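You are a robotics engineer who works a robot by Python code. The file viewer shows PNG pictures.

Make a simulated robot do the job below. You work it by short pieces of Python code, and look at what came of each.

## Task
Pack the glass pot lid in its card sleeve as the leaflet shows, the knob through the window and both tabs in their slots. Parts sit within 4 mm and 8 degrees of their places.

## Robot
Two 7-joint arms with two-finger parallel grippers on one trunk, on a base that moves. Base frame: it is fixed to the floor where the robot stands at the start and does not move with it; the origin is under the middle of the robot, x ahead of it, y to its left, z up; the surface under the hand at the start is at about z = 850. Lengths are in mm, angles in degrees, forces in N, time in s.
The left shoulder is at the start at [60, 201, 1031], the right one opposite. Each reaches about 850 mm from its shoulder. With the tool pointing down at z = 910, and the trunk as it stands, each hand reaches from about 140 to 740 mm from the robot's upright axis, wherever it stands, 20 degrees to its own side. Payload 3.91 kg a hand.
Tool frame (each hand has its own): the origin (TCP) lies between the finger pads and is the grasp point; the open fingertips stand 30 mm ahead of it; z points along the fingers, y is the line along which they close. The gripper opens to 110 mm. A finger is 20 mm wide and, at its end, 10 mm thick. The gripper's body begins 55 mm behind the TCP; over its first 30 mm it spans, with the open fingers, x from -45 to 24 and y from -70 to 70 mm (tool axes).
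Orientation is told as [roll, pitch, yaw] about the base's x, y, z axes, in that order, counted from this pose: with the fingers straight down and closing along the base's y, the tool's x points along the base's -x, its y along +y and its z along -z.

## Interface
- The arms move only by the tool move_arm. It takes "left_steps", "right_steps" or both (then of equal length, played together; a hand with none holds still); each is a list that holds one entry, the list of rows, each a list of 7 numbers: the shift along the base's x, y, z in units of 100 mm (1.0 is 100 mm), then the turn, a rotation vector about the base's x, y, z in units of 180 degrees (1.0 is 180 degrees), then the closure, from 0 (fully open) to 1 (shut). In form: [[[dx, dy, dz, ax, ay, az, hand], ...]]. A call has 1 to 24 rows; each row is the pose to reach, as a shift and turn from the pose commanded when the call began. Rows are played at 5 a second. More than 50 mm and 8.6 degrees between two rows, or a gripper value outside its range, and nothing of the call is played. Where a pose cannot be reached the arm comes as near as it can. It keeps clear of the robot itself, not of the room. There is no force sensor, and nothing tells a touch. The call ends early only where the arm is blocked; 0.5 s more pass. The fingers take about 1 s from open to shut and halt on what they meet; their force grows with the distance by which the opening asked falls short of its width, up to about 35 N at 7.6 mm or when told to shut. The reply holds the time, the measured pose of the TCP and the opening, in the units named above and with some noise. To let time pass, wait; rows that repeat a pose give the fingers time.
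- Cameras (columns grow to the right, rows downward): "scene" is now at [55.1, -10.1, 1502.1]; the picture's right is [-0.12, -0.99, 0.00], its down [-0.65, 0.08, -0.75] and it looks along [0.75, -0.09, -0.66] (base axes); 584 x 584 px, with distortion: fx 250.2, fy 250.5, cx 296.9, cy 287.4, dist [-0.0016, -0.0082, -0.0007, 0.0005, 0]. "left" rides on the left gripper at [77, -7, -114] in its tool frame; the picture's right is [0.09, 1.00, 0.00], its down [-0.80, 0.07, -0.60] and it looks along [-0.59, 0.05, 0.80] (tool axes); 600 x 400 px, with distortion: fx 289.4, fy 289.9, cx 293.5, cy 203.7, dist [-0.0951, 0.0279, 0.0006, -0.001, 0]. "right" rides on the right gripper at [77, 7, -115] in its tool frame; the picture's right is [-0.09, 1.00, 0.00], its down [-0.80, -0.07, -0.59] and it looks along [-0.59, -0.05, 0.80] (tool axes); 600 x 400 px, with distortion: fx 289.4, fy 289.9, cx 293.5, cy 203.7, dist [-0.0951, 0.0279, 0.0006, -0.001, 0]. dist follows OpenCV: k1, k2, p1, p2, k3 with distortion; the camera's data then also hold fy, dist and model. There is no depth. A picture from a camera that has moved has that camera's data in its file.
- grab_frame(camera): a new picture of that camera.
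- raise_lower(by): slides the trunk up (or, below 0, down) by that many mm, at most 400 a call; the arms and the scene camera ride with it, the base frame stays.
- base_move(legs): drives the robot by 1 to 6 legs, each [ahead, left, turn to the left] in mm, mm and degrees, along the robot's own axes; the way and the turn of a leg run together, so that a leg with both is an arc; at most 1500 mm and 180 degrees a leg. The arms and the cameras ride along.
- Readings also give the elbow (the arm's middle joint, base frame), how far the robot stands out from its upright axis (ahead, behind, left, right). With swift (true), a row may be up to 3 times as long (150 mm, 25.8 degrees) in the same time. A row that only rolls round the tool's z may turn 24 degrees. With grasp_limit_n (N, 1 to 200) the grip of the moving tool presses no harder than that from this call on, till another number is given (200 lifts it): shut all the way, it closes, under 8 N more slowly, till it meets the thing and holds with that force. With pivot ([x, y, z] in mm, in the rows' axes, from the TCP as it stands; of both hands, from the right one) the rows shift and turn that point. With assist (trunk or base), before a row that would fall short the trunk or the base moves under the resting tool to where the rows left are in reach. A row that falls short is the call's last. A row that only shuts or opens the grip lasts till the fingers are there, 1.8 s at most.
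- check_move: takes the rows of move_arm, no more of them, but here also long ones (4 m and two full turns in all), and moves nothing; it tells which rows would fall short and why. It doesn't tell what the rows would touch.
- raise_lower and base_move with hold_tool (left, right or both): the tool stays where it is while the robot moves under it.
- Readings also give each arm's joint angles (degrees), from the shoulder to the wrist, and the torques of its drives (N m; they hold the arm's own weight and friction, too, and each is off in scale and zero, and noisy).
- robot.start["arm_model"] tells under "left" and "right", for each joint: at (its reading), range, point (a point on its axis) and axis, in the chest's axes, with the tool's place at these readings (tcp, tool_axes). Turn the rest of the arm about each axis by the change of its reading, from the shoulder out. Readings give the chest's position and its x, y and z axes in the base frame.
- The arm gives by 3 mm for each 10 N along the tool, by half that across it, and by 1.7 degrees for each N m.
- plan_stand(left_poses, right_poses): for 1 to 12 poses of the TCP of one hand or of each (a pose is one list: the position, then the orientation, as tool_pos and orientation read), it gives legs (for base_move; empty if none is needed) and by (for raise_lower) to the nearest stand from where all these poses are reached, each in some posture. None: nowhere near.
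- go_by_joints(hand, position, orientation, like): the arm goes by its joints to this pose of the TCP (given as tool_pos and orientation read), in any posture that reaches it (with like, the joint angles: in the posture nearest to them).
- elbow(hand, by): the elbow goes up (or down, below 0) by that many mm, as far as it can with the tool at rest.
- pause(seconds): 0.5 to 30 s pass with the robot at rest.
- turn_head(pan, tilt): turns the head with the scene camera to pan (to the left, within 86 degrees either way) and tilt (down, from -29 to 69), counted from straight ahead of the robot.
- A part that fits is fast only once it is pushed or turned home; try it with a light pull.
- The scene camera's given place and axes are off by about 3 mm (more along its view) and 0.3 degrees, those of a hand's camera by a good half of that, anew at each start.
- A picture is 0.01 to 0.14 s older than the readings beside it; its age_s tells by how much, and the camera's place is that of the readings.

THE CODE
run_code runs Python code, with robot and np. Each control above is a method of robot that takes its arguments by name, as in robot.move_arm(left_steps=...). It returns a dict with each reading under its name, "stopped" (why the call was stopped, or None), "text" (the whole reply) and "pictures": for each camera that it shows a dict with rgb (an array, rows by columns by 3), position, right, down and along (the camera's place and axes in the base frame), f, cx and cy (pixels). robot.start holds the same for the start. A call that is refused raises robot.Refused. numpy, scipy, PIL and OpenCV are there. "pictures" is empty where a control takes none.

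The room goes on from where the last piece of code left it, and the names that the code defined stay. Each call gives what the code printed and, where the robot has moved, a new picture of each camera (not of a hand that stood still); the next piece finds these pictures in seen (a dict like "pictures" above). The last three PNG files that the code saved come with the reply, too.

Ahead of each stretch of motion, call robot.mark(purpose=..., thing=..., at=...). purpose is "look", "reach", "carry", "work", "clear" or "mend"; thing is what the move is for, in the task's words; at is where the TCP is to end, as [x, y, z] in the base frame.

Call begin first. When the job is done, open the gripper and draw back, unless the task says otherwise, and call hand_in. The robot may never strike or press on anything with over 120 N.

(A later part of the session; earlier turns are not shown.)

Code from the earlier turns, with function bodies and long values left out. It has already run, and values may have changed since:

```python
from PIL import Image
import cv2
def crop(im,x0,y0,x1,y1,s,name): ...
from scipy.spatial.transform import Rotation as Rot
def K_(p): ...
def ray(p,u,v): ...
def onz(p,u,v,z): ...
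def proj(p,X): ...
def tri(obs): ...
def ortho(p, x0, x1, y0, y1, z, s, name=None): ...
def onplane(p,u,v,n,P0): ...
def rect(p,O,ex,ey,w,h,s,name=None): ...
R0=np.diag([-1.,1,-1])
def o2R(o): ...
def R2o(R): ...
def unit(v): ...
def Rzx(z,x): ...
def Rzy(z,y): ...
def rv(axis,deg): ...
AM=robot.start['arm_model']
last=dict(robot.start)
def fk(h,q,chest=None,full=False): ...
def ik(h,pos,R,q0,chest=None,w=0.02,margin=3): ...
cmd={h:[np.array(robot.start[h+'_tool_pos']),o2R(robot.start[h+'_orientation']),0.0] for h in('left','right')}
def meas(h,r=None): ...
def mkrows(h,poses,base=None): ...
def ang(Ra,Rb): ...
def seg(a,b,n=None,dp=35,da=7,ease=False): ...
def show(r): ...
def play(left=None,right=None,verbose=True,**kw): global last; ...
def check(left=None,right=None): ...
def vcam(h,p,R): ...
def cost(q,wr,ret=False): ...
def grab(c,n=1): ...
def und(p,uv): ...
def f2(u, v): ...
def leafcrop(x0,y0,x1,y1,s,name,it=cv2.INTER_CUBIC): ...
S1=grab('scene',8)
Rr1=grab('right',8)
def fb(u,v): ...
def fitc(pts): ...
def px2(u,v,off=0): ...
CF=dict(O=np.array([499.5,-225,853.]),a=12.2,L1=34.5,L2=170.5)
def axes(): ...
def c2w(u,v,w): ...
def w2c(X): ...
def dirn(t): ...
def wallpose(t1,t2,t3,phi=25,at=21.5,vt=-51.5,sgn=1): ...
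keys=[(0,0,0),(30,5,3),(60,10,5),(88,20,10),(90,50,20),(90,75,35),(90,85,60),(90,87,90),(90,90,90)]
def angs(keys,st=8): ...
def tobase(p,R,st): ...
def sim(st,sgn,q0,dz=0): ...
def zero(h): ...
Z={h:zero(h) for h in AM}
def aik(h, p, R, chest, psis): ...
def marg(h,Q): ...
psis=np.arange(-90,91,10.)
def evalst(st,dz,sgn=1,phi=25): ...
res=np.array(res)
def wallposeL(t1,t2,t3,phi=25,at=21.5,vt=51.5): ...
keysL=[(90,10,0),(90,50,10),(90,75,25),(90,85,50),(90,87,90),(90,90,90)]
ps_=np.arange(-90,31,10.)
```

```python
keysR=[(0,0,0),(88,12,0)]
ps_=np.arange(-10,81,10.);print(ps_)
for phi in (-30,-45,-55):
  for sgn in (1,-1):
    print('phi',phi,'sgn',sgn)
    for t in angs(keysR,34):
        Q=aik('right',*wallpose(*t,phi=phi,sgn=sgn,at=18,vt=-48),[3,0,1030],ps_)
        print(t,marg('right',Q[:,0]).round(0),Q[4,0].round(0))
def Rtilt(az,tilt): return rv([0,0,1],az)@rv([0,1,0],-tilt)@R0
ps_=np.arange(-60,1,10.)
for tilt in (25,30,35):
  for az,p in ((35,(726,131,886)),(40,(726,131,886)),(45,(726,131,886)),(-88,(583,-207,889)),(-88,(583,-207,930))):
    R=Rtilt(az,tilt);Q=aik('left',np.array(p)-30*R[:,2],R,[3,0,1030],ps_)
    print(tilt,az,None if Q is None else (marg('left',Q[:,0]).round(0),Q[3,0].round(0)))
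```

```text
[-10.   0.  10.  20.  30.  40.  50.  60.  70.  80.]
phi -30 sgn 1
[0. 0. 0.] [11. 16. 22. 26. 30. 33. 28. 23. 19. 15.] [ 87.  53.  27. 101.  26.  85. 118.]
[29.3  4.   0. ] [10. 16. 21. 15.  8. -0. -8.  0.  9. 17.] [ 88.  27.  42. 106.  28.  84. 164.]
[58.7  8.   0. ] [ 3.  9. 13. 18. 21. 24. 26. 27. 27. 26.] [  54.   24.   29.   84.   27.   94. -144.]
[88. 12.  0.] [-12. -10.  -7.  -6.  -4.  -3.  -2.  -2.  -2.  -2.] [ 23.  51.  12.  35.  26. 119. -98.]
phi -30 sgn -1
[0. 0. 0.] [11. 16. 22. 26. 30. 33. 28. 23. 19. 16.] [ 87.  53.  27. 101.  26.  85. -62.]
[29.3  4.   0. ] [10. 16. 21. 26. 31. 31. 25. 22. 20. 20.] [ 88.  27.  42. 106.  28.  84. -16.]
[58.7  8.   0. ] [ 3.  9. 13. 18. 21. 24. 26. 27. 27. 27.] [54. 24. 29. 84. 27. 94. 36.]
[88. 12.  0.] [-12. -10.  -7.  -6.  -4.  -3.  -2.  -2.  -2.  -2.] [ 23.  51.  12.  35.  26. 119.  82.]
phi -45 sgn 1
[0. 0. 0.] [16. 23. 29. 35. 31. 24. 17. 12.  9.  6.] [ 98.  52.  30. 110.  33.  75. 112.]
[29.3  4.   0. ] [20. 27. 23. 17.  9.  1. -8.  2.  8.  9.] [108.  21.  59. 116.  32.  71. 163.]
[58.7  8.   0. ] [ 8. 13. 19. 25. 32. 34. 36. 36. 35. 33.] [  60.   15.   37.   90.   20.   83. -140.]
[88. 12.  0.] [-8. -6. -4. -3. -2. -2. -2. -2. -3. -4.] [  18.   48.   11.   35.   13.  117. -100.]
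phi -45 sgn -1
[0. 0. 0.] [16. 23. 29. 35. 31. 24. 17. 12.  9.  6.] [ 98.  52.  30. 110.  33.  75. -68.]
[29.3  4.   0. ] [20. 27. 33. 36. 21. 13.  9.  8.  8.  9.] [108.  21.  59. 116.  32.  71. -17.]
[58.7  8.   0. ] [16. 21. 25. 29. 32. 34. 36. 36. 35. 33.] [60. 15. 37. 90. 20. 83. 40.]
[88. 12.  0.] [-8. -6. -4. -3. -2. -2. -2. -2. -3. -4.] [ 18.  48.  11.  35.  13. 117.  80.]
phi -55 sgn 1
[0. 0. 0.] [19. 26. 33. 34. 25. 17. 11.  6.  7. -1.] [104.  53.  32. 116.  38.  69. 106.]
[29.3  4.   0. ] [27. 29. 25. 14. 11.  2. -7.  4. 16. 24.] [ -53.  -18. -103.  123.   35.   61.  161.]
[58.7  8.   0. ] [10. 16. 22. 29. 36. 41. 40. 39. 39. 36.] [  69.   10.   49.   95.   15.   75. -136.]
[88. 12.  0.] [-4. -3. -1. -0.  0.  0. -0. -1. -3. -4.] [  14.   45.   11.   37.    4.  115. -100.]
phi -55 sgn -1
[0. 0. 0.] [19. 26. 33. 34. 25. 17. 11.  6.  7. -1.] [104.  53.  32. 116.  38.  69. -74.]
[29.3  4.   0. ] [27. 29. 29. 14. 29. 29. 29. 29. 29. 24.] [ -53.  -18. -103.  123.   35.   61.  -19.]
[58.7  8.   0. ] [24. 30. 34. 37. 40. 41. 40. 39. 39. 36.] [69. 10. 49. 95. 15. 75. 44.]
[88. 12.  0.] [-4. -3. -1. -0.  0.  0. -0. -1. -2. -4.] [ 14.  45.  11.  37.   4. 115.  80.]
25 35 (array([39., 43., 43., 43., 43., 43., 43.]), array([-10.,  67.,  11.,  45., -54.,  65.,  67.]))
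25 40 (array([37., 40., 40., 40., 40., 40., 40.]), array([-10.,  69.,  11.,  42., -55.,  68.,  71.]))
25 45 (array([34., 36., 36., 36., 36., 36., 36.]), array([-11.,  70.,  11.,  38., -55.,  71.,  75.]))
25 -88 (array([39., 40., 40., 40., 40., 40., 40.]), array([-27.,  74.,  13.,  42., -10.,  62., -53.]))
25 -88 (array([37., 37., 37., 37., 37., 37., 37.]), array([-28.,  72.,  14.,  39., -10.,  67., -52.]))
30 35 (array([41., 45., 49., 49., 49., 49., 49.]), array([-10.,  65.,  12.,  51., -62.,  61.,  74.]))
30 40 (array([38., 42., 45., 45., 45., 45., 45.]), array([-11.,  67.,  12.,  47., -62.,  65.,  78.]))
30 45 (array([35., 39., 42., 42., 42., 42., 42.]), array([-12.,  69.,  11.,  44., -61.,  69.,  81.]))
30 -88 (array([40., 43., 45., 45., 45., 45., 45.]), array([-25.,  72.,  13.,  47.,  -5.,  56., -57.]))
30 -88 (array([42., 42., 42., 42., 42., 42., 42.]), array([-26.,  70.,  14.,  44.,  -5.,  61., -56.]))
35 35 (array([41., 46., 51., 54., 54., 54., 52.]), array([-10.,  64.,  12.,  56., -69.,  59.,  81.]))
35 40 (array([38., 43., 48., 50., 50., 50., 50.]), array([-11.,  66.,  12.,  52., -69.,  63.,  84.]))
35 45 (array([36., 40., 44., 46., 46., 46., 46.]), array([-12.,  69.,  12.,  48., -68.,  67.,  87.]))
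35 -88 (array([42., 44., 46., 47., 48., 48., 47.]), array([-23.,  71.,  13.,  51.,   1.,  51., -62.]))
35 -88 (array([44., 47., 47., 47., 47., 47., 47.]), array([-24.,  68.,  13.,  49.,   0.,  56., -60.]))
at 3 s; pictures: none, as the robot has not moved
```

```python
res=[]
for st in [(0,0,0),(0,0,10),(0,-60,0),(0,-120,0),(0,-60,-10),(0,-120,-15)]:
 for dz in (-60,0,50,100):
  for tot in (85,90,95,100):
    t1=min(tot-3,88);t2=tot-t1
    kl=[(t1,t2,0),(90,50,10),(90,85,50),(90,90,90)]
    QL=[aik('left',*tobase(*wallposeL(*t),st),[3,0,1030+dz],np.array([-30.,-15])) for t in angs(kl,30)]
    if any(q is None for q in QL): continue
    ml=marg('left',np.array(QL)[:,:,0]).min(0)
    for phi in (-20,-30,-40,-50,-60,-70):
        QR=[aik('right',*tobase(*wallpose(*t,phi=phi,sgn=-1,at=18,vt=-48),st),[3,0,1030+dz],np.array([30.])) for t in angs([(0,0,0),(t1,t2,0)],10)]
        if any(q is None for q in QR): continue
        QR=np.array(QR)[:,0,0];res.append((*st,dz,tot,phi,*ml,marg('right',QR).min(),QR[:,1].min(),np.abs(np.diff(QR,axis=0)).max()))
res=np.array(res)
for st in [(0,0,0),(0,0,10),(0,-60,0),(0,-120,0),(0,-60,-10),(0,-120,-15)]:
    r=res[(res[:,:3]==st).all(1)];print(r[np.argsort(-np.minimum(r[:,6],r[:,8]))[:7]])
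```

```text
[[  0.    0.    0.    0.   95.  -60.    8.3  14.4   9.3 -20.8 168.3]
 [  0.    0.    0.    0.   95.  -70.    8.3  14.4  10.2 -28.7 169.4]
 [  0.    0.    0.  -60.   90.  -70.    8.2  14.5   9.9 -30.7 165.9]
 [  0.    0.    0.   50.  100.  -60.   10.4  16.2   8.2  10.5  36.9]
 [  0.    0.    0.  100.  100.  -40.    8.   13.5   9.6  26.1  18.7]
 [  0.    0.    0.  100.  100.  -50.    8.   13.5  13.4  20.2  20.2]
 [  0.    0.    0.  100.  100.  -60.    8.   13.5  17.2  15.   25.2]]
[[  0.    0.   10.  100.  100.  -40.   13.9  18.7  12.8  23.9  16.4]
 [  0.    0.   10.  -60.   90.  -70.   13.3  18.9  12.  -47.7  66.1]
 [  0.    0.   10.   50.   95.  -40.   10.6  15.8  12.1  18.8  18.9]
 [  0.    0.   10.  100.  100.  -50.   13.9  18.7   9.7  18.5  21.3]
 [  0.    0.   10.  100.  100.  -30.   13.9  18.7   9.   29.6  15. ]
 [  0.    0.   10.    0.   95.  -50.   13.7  19.2   8.9 -44.1 174.4]
 [  0.    0.   10.  -60.   90.  -60.   13.3  18.9   8.6 -46.1 100.9]]
[[  0.  -60.    0.   50.  100.  -50.   12.3  17.   13.7  12.1  27.3]
 [  0.  -60.    0.   50.  100.  -40.   12.3  17.   12.1  17.5  19.3]
 [  0.  -60.    0.  -60.   90.  -50.   11.4  16.6  10.8 -20.  162.6]
 [  0.  -60.    0.    0.   95.  -60.   10.8  15.8  11.2 -18.3 161.1]
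 [  0.  -60.    0.    0.   95.  -50.   10.8  15.8  11.9 -14.2 169.1]
 [  0.  -60.    0.    0.   95.  -40.   10.8  15.8  11.8  12.4  23.8]
 [  0.  -60.    0.   50.  100.  -30.   12.3  17.   10.5  23.7  17. ]]
[[   0.  -120.     0.   -60.    90.   -30.    15.6   19.4   15.7    9.6
    28.2]
 [   0.  -120.     0.   -60.    90.   -40.    15.6   19.4   16.1  -13.
   158.9]
 [   0.  -120.     0.    50.   100.   -20.    15.3   18.7   17.1   28.2
    16.7]
 [   0.  -120.     0.    50.   100.   -30.    15.3   18.7   18.2   21.7
    19. ]
 [   0.  -120.     0.    50.   100.   -40.    15.3   18.7   19.    15.5
    22.5]
 [   0.  -120.     0.   -60.    90.   -20.    15.6   19.4   14.7   15.
    17.2]
 [   0.  -120.     0.     0.    95.   -40.    14.3   17.9   17.3    9.9
    28. ]]
[[  0.  -60.  -10.  -60.   90.  -60.    7.7  13.1   8.5 -11.7 147.2]
 [  0.  -60.  -10.   50.  100.  -70.    7.5  12.4   8.4   7.7  45.4]
 [  0.  -60.  -10.   50.  100.  -60.    7.5  12.4   9.4  11.1  31.4]
 [  0.  -60.  -10.   50.  100.  -50.    7.5  12.4   7.7  16.3  24.5]
 [  0.  -60.  -10.  -60.   90.  -50.    7.7  13.1   7.    6.2  48.7]
 [  0.  -60.  -10.    0.   95.  -60.    6.5  11.6  10.5   7.1  43.2]
 [  0.  -60.  -10.    0.   95.  -40.    6.5  11.6   7.5  16.6  20.2]]
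[[   0.  -120.   -15.   -60.    90.   -30.    11.3   14.9   10.6   17.8
    19.7]
 [   0.  -120.   -15.   -60.    90.   -40.    11.3   14.9   10.6   11.3
    23.2]
 [   0.  -120.   -15.   -60.    90.   -50.    11.3   14.9   10.6    6.5
    37.5]
 [   0.  -120.   -15.   -60.    90.   -20.    11.3   14.9   10.5   24.7
    17.4]
 [   0.  -120.   -15.    50.   100.   -30.     9.1   12.1   10.    30.9
    22.7]
 [   0.  -120.   -15.    50.   100.   -20.     9.1   12.1   10.2   37.6
    19.9]
 [   0.  -120.   -15.    50.   100.   -50.     9.1   12.1    9.6   18.3
    30.7]]
at 3 s; pictures: none, as the robot has not moved
```

```python
Rg=Rtilt(38,30);tip=np.array([726,131,886.])
pre=tip-(30+60)*Rg[:,2]
pR,RR=wallpose(0,0,0,phi=-45,sgn=-1,at=18,vt=-48)
Rm=Rot.from_rotvec(Rot.from_matrix(RR@cmd['right'][1].T).as_rotvec()*0.5).as_matrix()@cmd['right'][1]
pm=np.array([270,-390,975.])
c=vcam('right',pm,Rm);print(c['position'],proj(c,[c2w(u,v,0) for u,v in[(184,65),(184,-65),(0,65),(0,-65),(-205,65),(-205,-65),(-239,65),(-239,-65)]]))
pL=seg(cmd['left'],[pre,Rg,0.3],n=12,ease=True);pRr=seg(cmd['right'],[pm,Rm,0.25],n=12,ease=True)
print(ang(cmd['left'][1],Rg));print(check(left=pL,right=pRr))
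```

```text
[ 163.9 -440.6 1051.8] [[376.9 200.2]
 [340.3 249.8]
 [365.2 147.7]
 [315.1 212.4]
 [336.2  25.7]
 [251.6 118.6]
 [327.6  -8.5]
 [232.4  90.5]]
80.75271233903422
every row is in reach
at 3 s; pictures: scene
```

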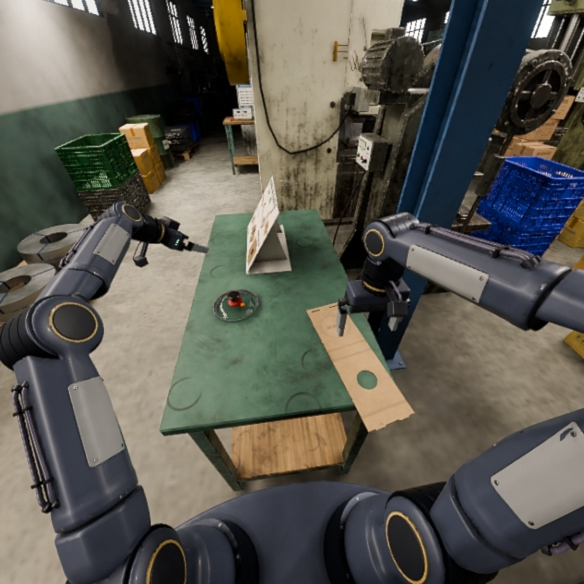

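```python
Rm=rv([0,0,1],-28)@rv([1,0,0],45)@R0
best=None
for pm_ in [(260,-380,985),(250,-380,985),(250,-380,1000),(265,-370,985)]:
    c=vcam('right',np.array(pm_,float),Rm);print(pm_,proj(c,[c2w(u,v,0) for u,v in[(184,65),(184,-65),(0,65),(0,-65),(-205,65),(-205,-65),(-239,65),(-239,-65)]]).round(0).tolist())
pm=np.array([255,-380,990.])
pL=seg(cmd['left'],[pre,Rg,0.3],n=13,ease=True);pRr=seg(cmd['right'],[pm,Rm,0.0],n=13,ease=True)
t=check(left=pL,right=pRr);print(t)
if 'every row' in t:
    robot.mark(purpose='reach',thing='glass pot lid',at=(tip-30*Rg[:,2]).tolist())
    r=play(left=pL,right=pRr)
```

```text
(260, -380, 985) [[402.0, 174.0], [373.0, 230.0], [376.0, 126.0], [336.0, 201.0], [314.0, 19.0], [248.0, 132.0], [296.0, -11.0], [223.0, 112.0]]
(250, -380, 985) [[403.0, 176.0], [374.0, 232.0], [377.0, 131.0], [338.0, 204.0], [317.0, 28.0], [254.0, 139.0], [300.0, -0.0], [230.0, 120.0]]
(250, -380, 1000) [[396.0, 174.0], [368.0, 229.0], [369.0, 129.0], [331.0, 200.0], [306.0, 28.0], [244.0, 135.0], [289.0, 1.0], [220.0, 117.0]]
(265, -370, 985) [[400.0, 176.0], [370.0, 233.0], [372.0, 129.0], [332.0, 204.0], [306.0, 20.0], [239.0, 136.0], [287.0, -10.0], [212.0, 116.0]]
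every row is in reach
clock 7.7; stopped None; left_tool_pos [689.0, 105.3, 965.0]; left_orientation [0.5, -30.1, 37.7]; left_gripper_width 77.0; left_joint angles [-37.0, 66.1, -45.2, 53.6, -3.6, 55.3, 54.9]; left_joint torques [-8.72, -19.88, -3.51, -8.02, -0.27, -0.44, -0.04]; right_tool_pos [254.3, -380.6, 991.6]; right_orientation [45.1, 0.0, -27.8]; right_gripper_width 109.9; right_joint angles [28.8, -0.2, -34.7, 115.5, 27.5, 76.7, -48.6]; right_joint torques [-0.98, -5.7, 1.88, -4.42, 0.58, 0.63, -0.13]; chest position [2.6, -1.2, 1030.6]; 
left err [-1.5  2.   1.1] 0.45
right err [-0.7 -0.6  1.6] 0.22
at 8 s; pictures: scene, right, left
```

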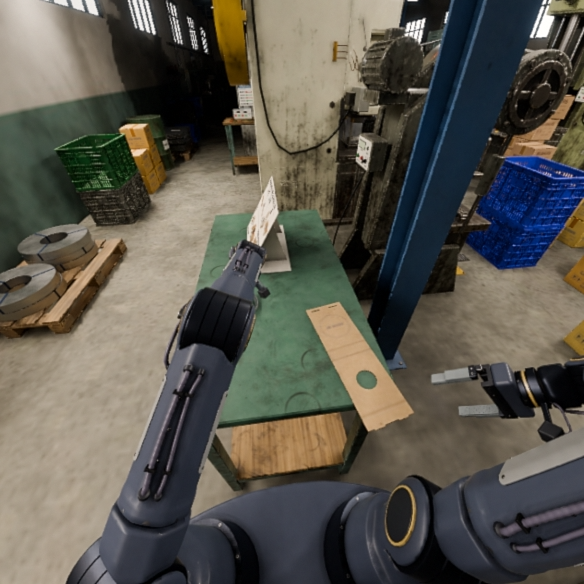

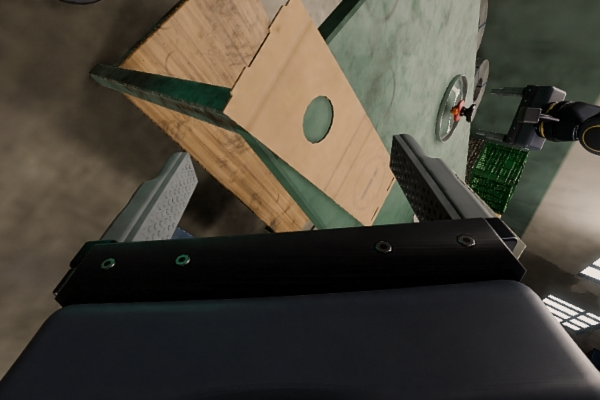

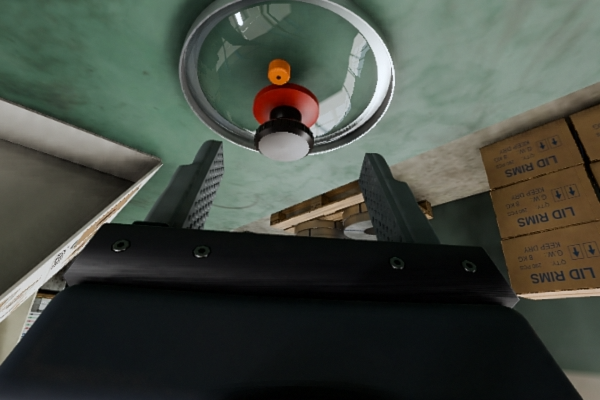

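```python
L2=grab('left',5);R2=grab('right',5);S2=grab('scene',5)
crop(L2['rgb'],170,0,410,180,6,'a.png')
crop(R2['rgb'],210,0,490,235,5,'b.png')
crop(S2['rgb'],295,292,425,440,8,'c.png')
print(L2['position'],R2['position'],last['left_elbow'],last['right_elbow'])
```

```text
[ 595.9   24.1 1024.1] [ 149.2 -413.4 1077.2] [306.7, 72.2, 1221.7] [60.5, -315.8, 1348.4]
at 8 s; pictures: a.png, b.png, c.png
```

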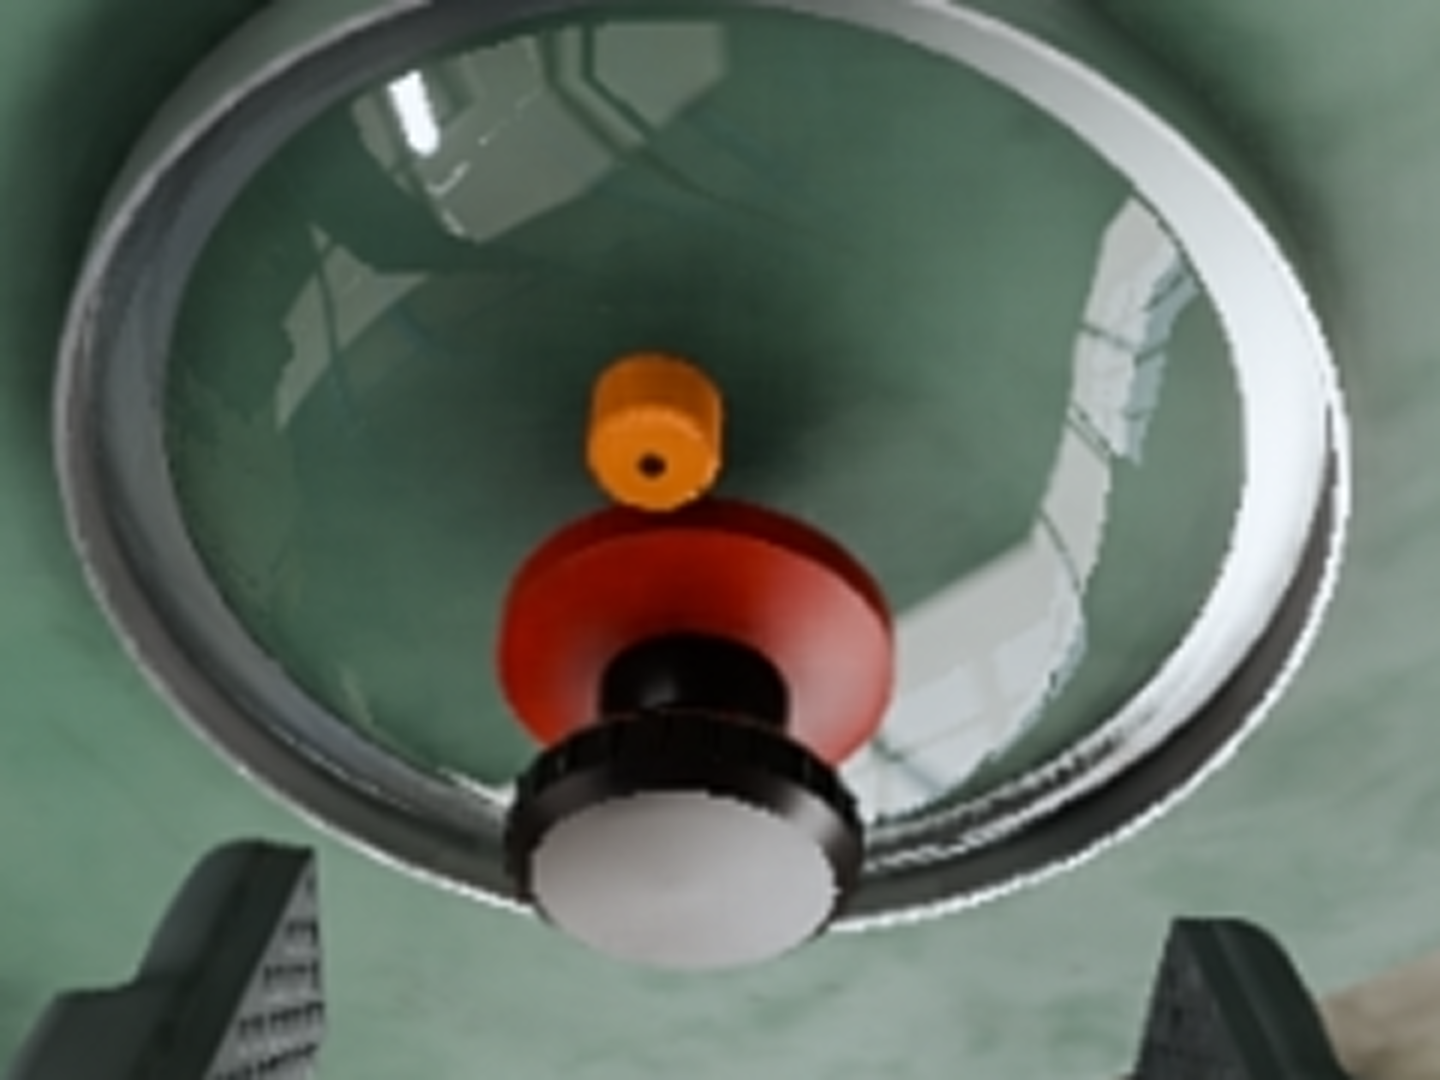

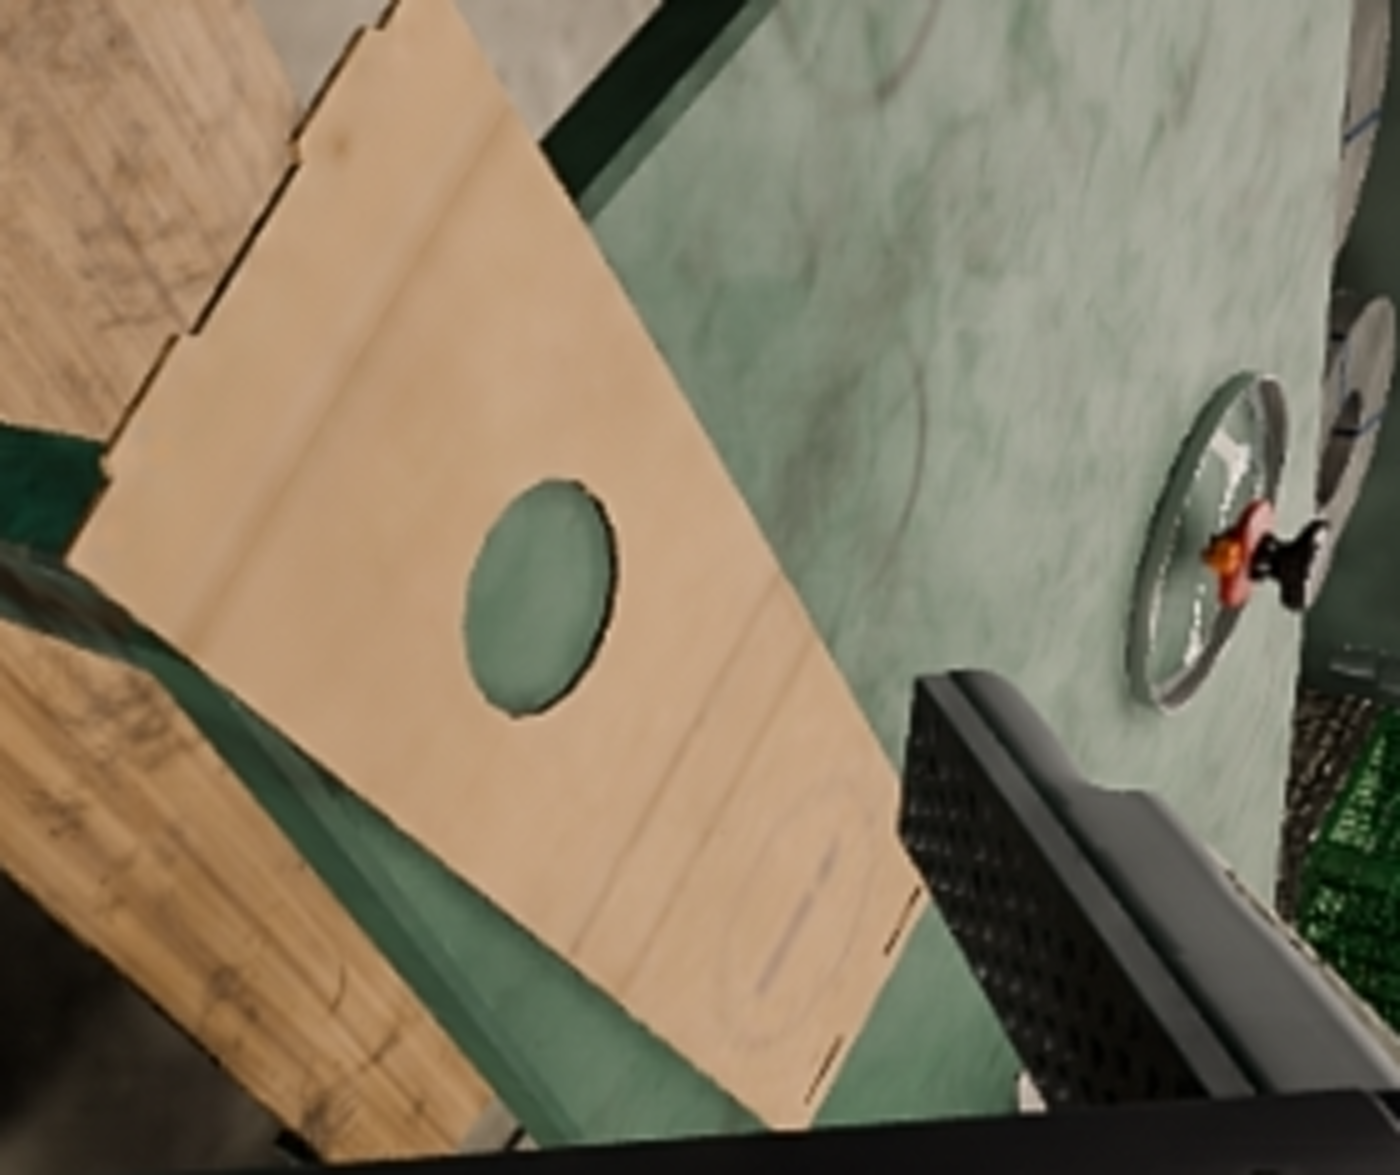

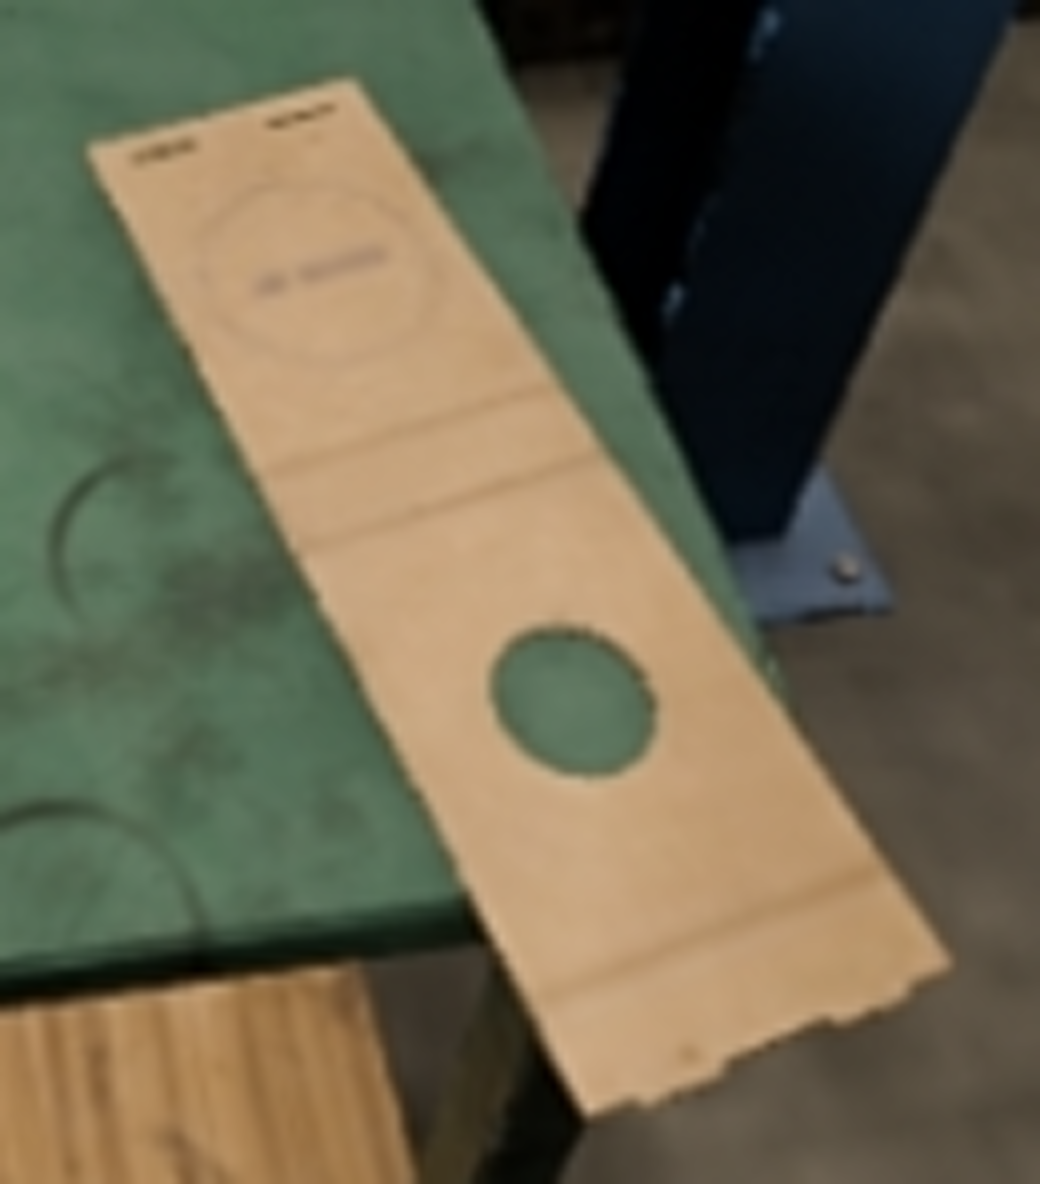

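```python
def cp(x0,y0,s): return lambda u,v:(x0+(u+.5)/s-.5,y0+(v+.5)/s-.5)
fl=cp(170,0,6);fr=cp(210,0,5);fs=cp(295,292,8);fr1=cp(150,0,4)
print('hole',tri([(Rr1,*fr1(428,276)),(R2,*fr(540,597))]),tri([(Rr1,*fr1(428,276)),(R2,*fr(540,597)),(S2,*fs(574,700))]))
print('c2R',tri([(Rr1,*fr1(339,600)),(R2,*fr(568,962))]),'c2L',tri([(Rr1,*fr1(720,490)),(R2,*fr(785,572))]))
print('c1R',tri([(Rr1,*fr1(381,692)),(R2,*fr(618,1001))]),'c1L',tri([(Rr1,*fr1(745,590)),(R2,*fr(821,637))]))
print('eR',tri([(S2,*fs(951,966)),(R2,*fr(69,565))]),'dot',tri([(S2,*fs(690,1052)),(R2,*fr(340,146))]))
print('vent',tri([(L2,*fl(652,465)),(R2,*fr(1232,556)),(S1,*fb(600,385))]))
print('knob',tri([(L2,*fl(685,880)),(R2,*fr(1318,567)),(S1,*fb(463,228))]))
rimL=[(56,410),(75,290),(160,165),(300,60),(430,0),(985,0),(1150,95),(1290,260),(1351,460),(1320,620),(1220,760),(1060,868),(900,922),(500,908),(350,850),(200,740),(90,580)]
for z in (858,861,864): print('rim',z,fitc([onz(L2,*fl(*p),z) for p in rimL]))
kt=[(532,872),(560,822),(620,797),(690,790),(770,806),(822,843),(838,890),(810,940),(750,965),(690,968),(600,948),(550,912)]
for z in (902,905,908): print('knobtop',z,fitc([onz(L2,*fl(*p),z) for p in kt])[:2])
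ko=[(507,850),(520,805),(580,760),(690,745),(790,770),(850,820),(864,865)]
for z in (898,901,904): print('knob edge top',z,fitc([onz(L2,*fl(*p),z) for p in ko])[:2])
ko=[(525,765),(580,725),(690,710),(790,738),(850,790)]
for z in (893,896,899): print('knob edge low',z,fitc([onz(L2,*fl(*p),z) for p in ko])[:2])
co=[(497,660),(520,590),(600,545),(700,530),(800,560),(870,620),(894,670),(870,735),(540,742)]
for z in (875,878,881): print('collar',z,fitc([onz(L2,*fl(*p),z) for p in co])[:2])
```

```text
hole (array([ 379.3, -250.3,  851.2]), [array([ 0.5, -0.7]), array([0. , 0.8])]) (array([ 382.2, -248.9,  850.5]), [array([2. , 1.7]), array([1.1, 1.7]), array([0.9, 1.5])])
c2R (array([ 479.3, -296.7,  850.7]), [array([ 0.5, -0.6]), array([0.1, 0.7])]) c2L (array([ 451.8, -167.7,  851.9]), [array([ 0.2, -0.3]), array([0. , 0.3])])
c1R (array([ 516.4, -288.8,  849.4]), [array([ 0.7, -0.9]), array([0.2, 1. ])]) c1L (array([ 487.8, -159.9,  851.3]), [array([ 0.2, -0.2]), array([0. , 0.2])])
eR (array([ 283.6, -336.5,  848.3]), [array([0. , 0.9]), array([1.3, 1.9])]) dot (array([ 267.7, -244.2,  850.8]), [array([0.1, 1.3]), array([1.8, 2.9])])
vent (array([708.7, 106.7, 871.3]), [array([ 1.3, -1.7]), array([0.4, 1.3]), array([-0.4,  0.4])])
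knob (array([731.7, 133. , 901.8]), [array([ 0.9, -2.4]), array([0.5, 0.9]), array([-0.4,  0.2])])
rim 858 (array([733. , 133.2]), np.float64(82.50454770280906), array([-0.3,  0.3, -0.5, -1.1, -0.9,  1.4,  1.3,  0.4,  0.1, -0.3, -0.9,
       -1. , -0.2,  0.9,  1.1,  0.1, -0.5]))
rim 861 (array([730.6, 131.3]), np.float64(81.01439933972536), array([-0.3,  0.3, -0.5, -1.1, -0.9,  1.4,  1.2,  0.4,  0.1, -0.3, -0.9,
       -0.9, -0.1,  0.9,  1.1,  0.1, -0.5]))
rim 864 (array([728.1, 129.3]), np.float64(79.52425097663875), array([-0.3,  0.3, -0.5, -1.1, -0.8,  1.4,  1.2,  0.4,  0.1, -0.3, -0.9,
       -0.9, -0.1,  0.9,  1.1,  0.1, -0.5]))
knobtop 902 (array([735.1, 135.4]), np.float64(18.903751684152155))
knobtop 905 (array([731.7, 132.7]), np.float64(18.439286040805005))
knobtop 908 (array([728.3, 130. ]), np.float64(17.974820397474417))
knob edge top 898 (array([735.5, 135.2]), np.float64(21.984344142413697))
knob edge top 901 (array([732.2, 132.5]), np.float64(21.461322473678557))
knob edge top 904 (array([728.9, 129.9]), np.float64(20.93830080495829))
knob edge low 893 (array([735.6, 134.7]), np.float64(21.76202721042014))
knob edge low 896 (array([732.4, 132.2]), np.float64(21.26404031772457))
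knob edge low 899 (array([729.2, 129.6]), np.float64(20.766053425054462))
collar 875 (array([730.6, 130.9]), np.float64(24.79680536440027))
collar 878 (array([727.9, 128.7]), np.float64(24.29787567900948))
collar 881 (array([725.2, 126.6]), np.float64(23.798945993604853))
at 8 s; pictures: none, as the robot has not moved
```

```python
r=robot.grab_frame(camera='left');last.update({k:v for k,v in r.items() if k!='pictures'})
p,R=meas('left');w=last['left_gripper_width']/2
print(p,w,proj(L2,[p+R@[10,-w,30],p+R@[10,w,30],p+R@[-10,-w,30],p+R@[-10,w,30]]),fl(315,848),fl(1178,920),fl(325,1040))
kn=np.array([731.7,132.4,898.5])
pg=kn-14*Rg[:,2]
ps=seg(cmd['left'],[pg,Rg,0.4],n=5,ease=True)
print(check(left=ps))
```

```text
[689.  105.3 965. ] 38.5 [[222.5 140.7]
 [364.3 152.2]
 [224.3 173. ]
 [356.6 183. ]] (222.08333333333334, 140.91666666666666) (365.91666666666663, 152.91666666666666) (223.75, 172.91666666666666)
every row is in reach
at 8 s; pictures: scene
```

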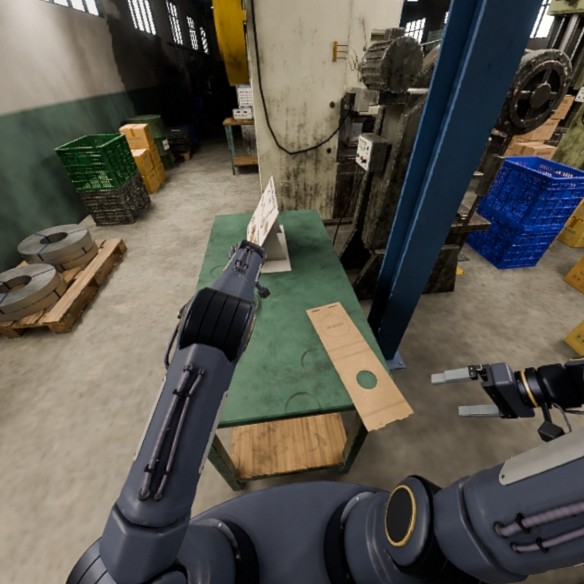

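```python
robot.mark(purpose='reach',thing='knob of the glass pot lid',at=pg.tolist())
err=meas('left')[0]-cmd['left'][0]
ps=seg(cmd['left'],[pg-0.5*err,Rg,0.4],n=5,ease=True)
r=play(left=ps)
e=meas('left')[0]-pg;print('off',e,Rg.T@e)
if np.abs(e).max()<2.5:
    r=play(left=[[cmd['left'][0],Rg,1.0]],grasp_limit_n=30)
```

```text
clock 9.9; stopped None; left_tool_pos [724.8, 128.1, 910.3]; left_orientation [0.3, -30.0, 37.8]; left_gripper_width 66.0; left_joint angles [-28.7, 73.4, -43.4, 44.6, -2.6, 53.6, 53.8]; left_joint torques [-8.61, -21.3, -2.92, -8.56, -0.3, -0.3, -0.04]; right_tool_pos [254.5, -380.8, 991.4]; right_orientation [45.1, 0.0, -27.8]; right_gripper_width 109.9; right_joint angles [28.8, -0.2, -34.7, 115.4, 27.5, 76.7, -48.6]; right_joint torques [-0.86, -6.29, 1.85, -4.22, 0.51, 0.66, -0.09]; chest position [2.8, -1.2, 1030.6]; 
left err [-2.2  1.   0.2] 0.26
off [-1.4  0.  -0.3] [ 1.1  0.9 -0.3]
clock 11.1; stopped None; left_tool_pos [724.4, 128.5, 910.8]; left_orientation [0.2, -30.4, 37.9]; left_gripper_width 40.9; left_joint angles [-29.0, 73.2, -43.5, 45.2, -2.7, 53.0, 53.9]; left_joint torques [-8.65, -20.21, -2.94, -7.71, -0.24, -0.29, -0.02]; right_tool_pos [254.4, -380.8, 991.5]; right_orientation [45.1, 0.0, -27.8]; right_gripper_width 109.9; right_joint angles [28.8, -0.2, -34.7, 115.4, 27.5, 76.7, -48.6]; right_joint torques [-0.96, -5.96, 1.78, -4.26, 0.54, 0.61, -0.11]; chest position [2.7, -1.2, 1030.6]; 
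left err [-2.6  1.4  0.7] 0.44
at 11 s; pictures: scene, left
```

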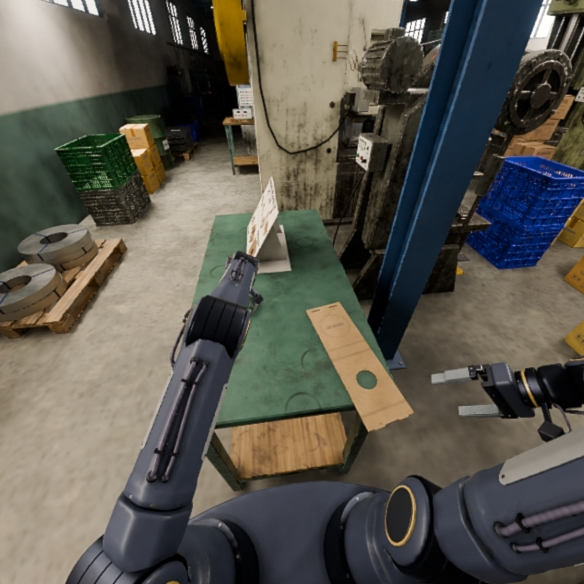

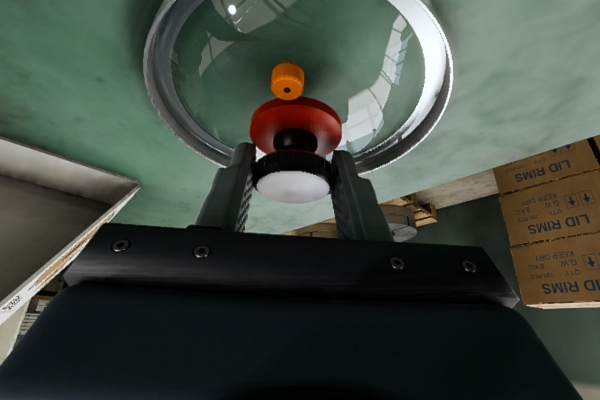

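```python
L3=grab('left',4);g3=meas('left')
crop(L3['rgb'],135,0,465,210,5,'a.png')
CF['O']=np.array([501.5,-224.5,851.])
def cview(p,u0,u1,v0,v1,w,s,grid=True):
    U,V,W=axes()
    o=rect(p,c2w(u1,v1,w),-V,-U,v1-v0,u1-u0,s).copy()
    if grid:
        for u in(0,-34.5,-206,-240,171.5,184.5):
            y=int(round((u1-u)*s));cv2.line(o,(0,y),(int(8*s),y),(255,0,0),1);cv2.line(o,(o.shape[1]-int(8*s),y),(o.shape[1],y),(255,0,0),1)
        for v in(-66,0,66):
            x=int(round((v1-v)*s))
            for y in range(0,o.shape[0],40): cv2.line(o,(x,y),(x,y+6),(0,0,255),1)
    return o
Image.fromarray(np.hstack([cview(p,-255,200,-80,80,0,3) for p in (S2,Rr1,R2)])).save('b.png')
```

```text
at 11 s; pictures: a.png, b.png
```

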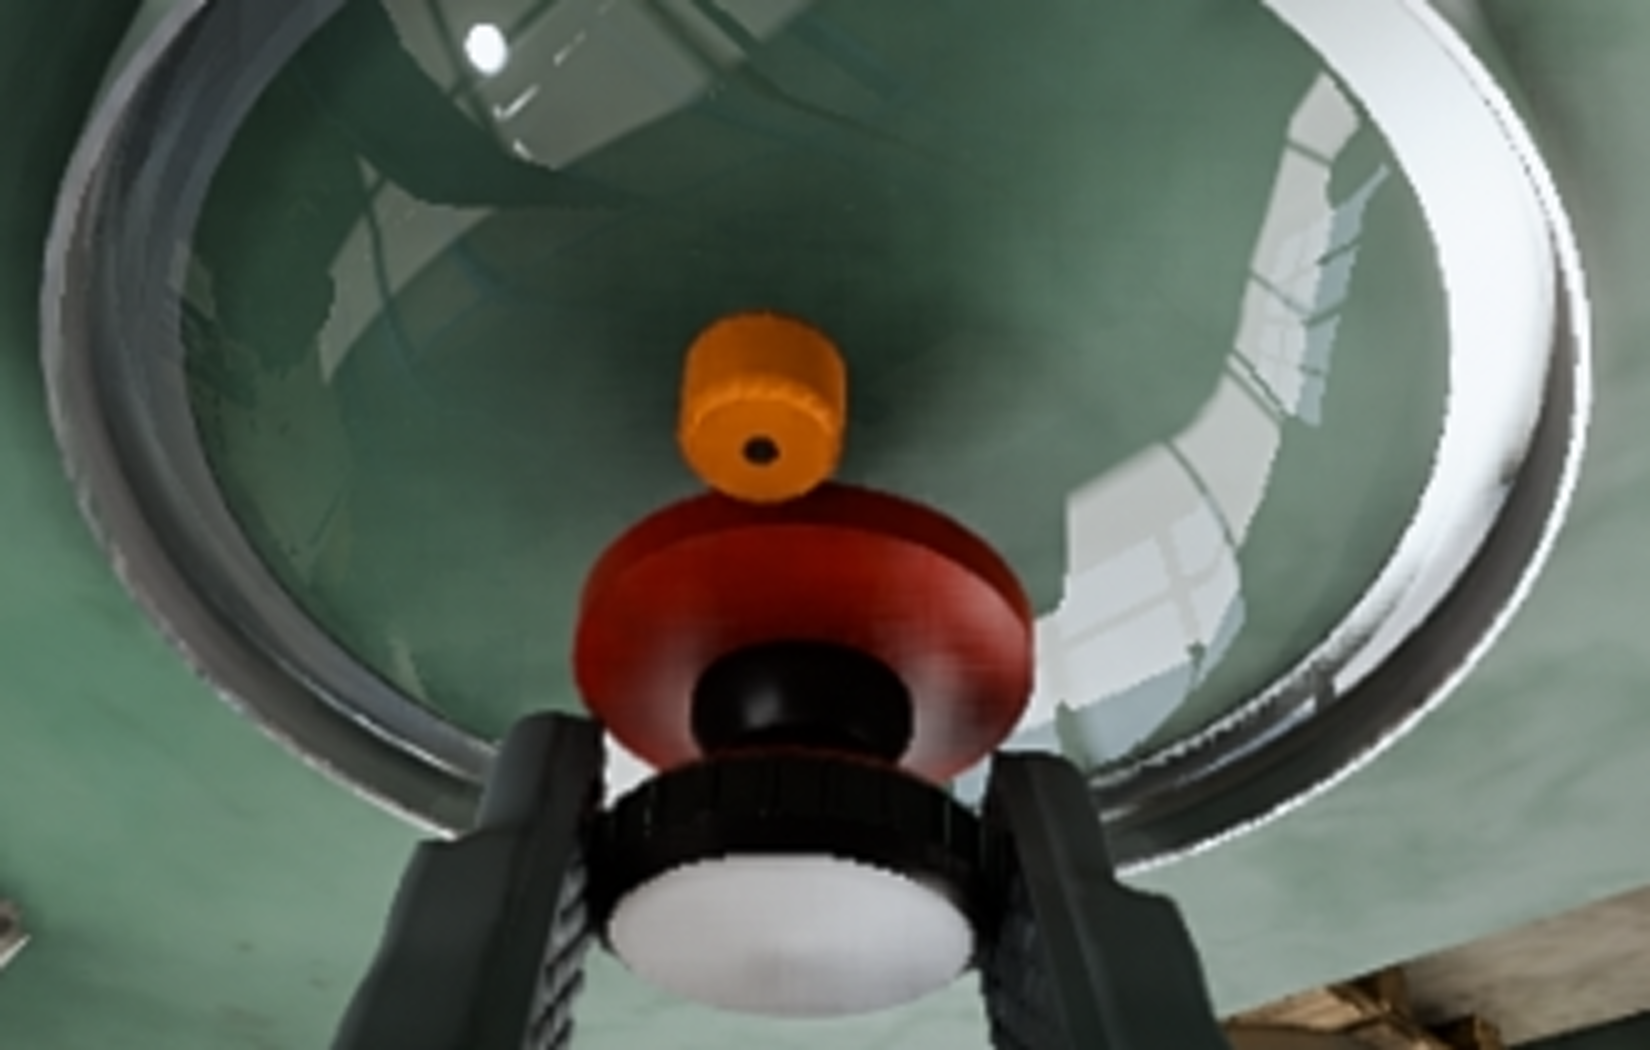

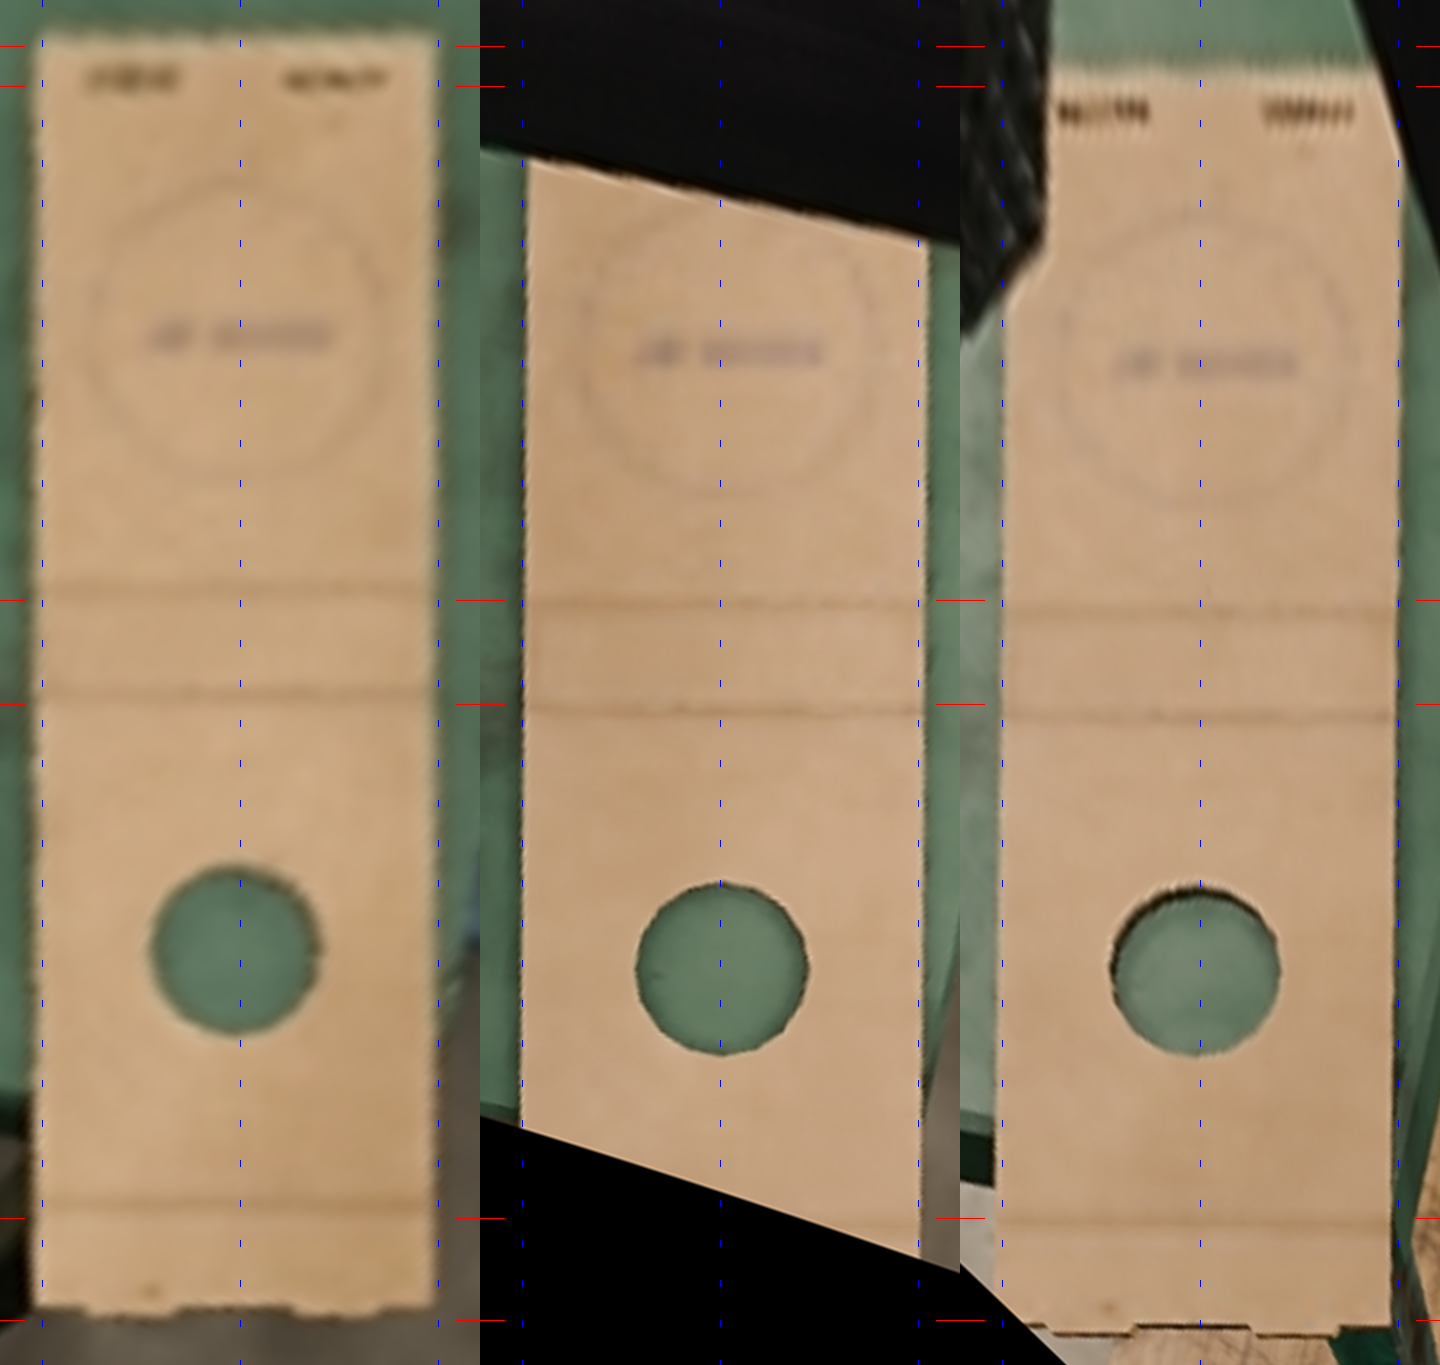

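```python
f3=cp(135,0,5)
rimL3=[(41,330),(60,200),(110,90),(1480,60),(1560,190),(1590,370),(1560,540),(1470,680),(1330,790),(1150,862),(430,830),(300,760),(170,660),(75,500)]
for z in(859,861): print('rim',z,fitc([onz(L3,*f3(*p),z) for p in rimL3]))
kt3=[(609,925),(640,885),(700,860),(790,853),(880,865),(950,900),(974,945),(940,988),(870,1010),(790,1015),(700,1003),(635,968)]
for z in(903,905): print('kt',z,fitc([onz(L3,*f3(*p),z) for p in kt3])[:2])
print('vent',tri([(L2,*fl(652,465)),(L3,*f3(760,451))]),onz(L3,*f3(760,451),872))
CF.update(O=np.array([501.5,-224.5,851.]),a=11.9,L1=34.3,L2=171.3)
lid0=np.array([731.7,132.5,849.5])
Pl=c2w(85.6,0,0);print(Pl)
def lidpose(c,rot):
    Rz=rv([0,0,1],rot);return c+Rz@(cmd0[0]-lid0),Rz@cmd0[1]
cmd0=[x for x in cmd['left']]
ROT=-126.
ps=[];n=20
for i in range(1,n+1):
    s=i/n
    s2=np.clip((s-0.08)/0.92,0,1);e=0.35*s2+0.65*(3*s2**2-2*s2**3)
    h=45*np.sin(np.pi*min(s/0.35,1)/2) if s<0.7 else 45-(45-16)*(0.5-0.5*np.cos(np.pi*(s-0.7)/0.3))
    c=lid0+(Pl-lid0)*e;c[2]=lid0[2]+h
    ps.append([*lidpose(c,ROT*(0.7*s2+0.3*(3*s2**2-2*s2**3))),1.0])
print(max(ang(a[1],b[1]) for a,b in zip(ps,ps[1:])),max(np.linalg.norm(a[0]-b[0]) for a,b in zip(ps,ps[1:])),[round(p[0][2]) for p in ps])
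print(check(left=ps))
```

```text
rim 859 (array([732.1, 133. ]), np.float64(82.71738412802667), array([-0.4, -0.3, -0.3, -0.1,  0.1, -0.3,  0.4,  0.9,  0.5, -1.8, -0.1,
        0.1,  1.4, -0.2]))
rim 861 (array([730.3, 131.5]), np.float64(81.2309980700196), array([-0.4, -0.3, -0.3, -0.1,  0.1, -0.3,  0.4,  0.9,  0.5, -1.8, -0.1,
        0.1,  1.4, -0.2]))
kt 903 (array([735.5, 136.3]), np.float64(19.120938202390995))
kt 905 (array([732.5, 133.6]), np.float64(18.552708240944796))
vent (array([701.6, 100.8, 883. ]), [array([ 0.1, -0. ]), array([-0.2,  0.1])]) [710.2 107.6 872. ]
[ 585.3 -206.8  851. ]
7.868689385222313 25.607519975813815 [920, 930, 938, 945, 951, 954, 955, 955, 955, 955, 955, 955, 955, 955, 953, 948, 941, 933, 928, 926]
every row is in reach
at 11 s; pictures: scene
```

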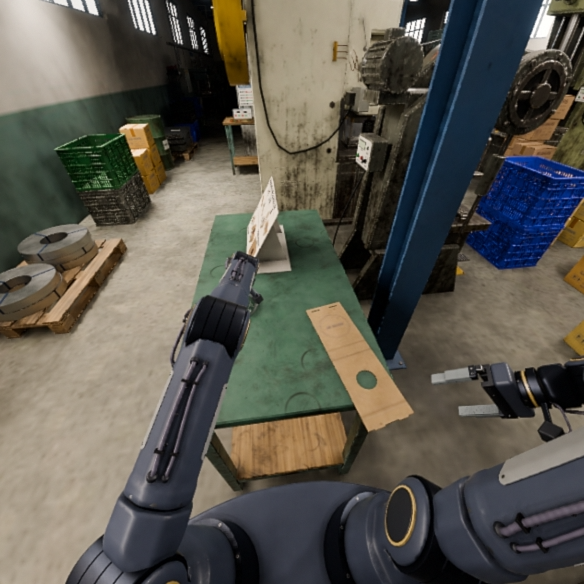

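```python
robot.mark(purpose='carry',thing='glass pot lid onto the sleeve\'s slotted panel',at=(ps[-1][0]-[0,0,14]).tolist())
r=play(left=ps);print(r['left_elbow'])
L4=grab('left',5);R4=grab('right',3);S4=grab('scene',3)
crop(L4['rgb'],80,0,520,230,4,'a.png')
```

```text
clock 15.6; stopped None; left_tool_pos [581.3, -200.2, 927.1]; left_orientation [-0.2, -29.9, -87.9]; left_gripper_width 40.9; left_joint angles [-24.5, 72.1, 16.4, 45.4, -8.7, 57.5, -54.9]; left_joint torques [-8.82, -24.35, 4.7, -8.41, 0.53, -0.65, 0.04]; right_tool_pos [254.1, -380.5, 991.3]; right_orientation [45.1, 0.0, -27.8]; right_gripper_width 109.9; right_joint angles [28.8, -0.4, -34.7, 115.6, 27.5, 76.6, -48.6]; right_joint torques [-0.81, -6.41, 1.78, -4.21, 0.52, 0.66, -0.1]; chest position [2.9, -1.6, 1030.6]; 
left err [-2.4 -0.4  1. ] 0.2
[354.3, 110.9, 1173.3]
at 16 s; pictures: scene, left, a.png
```

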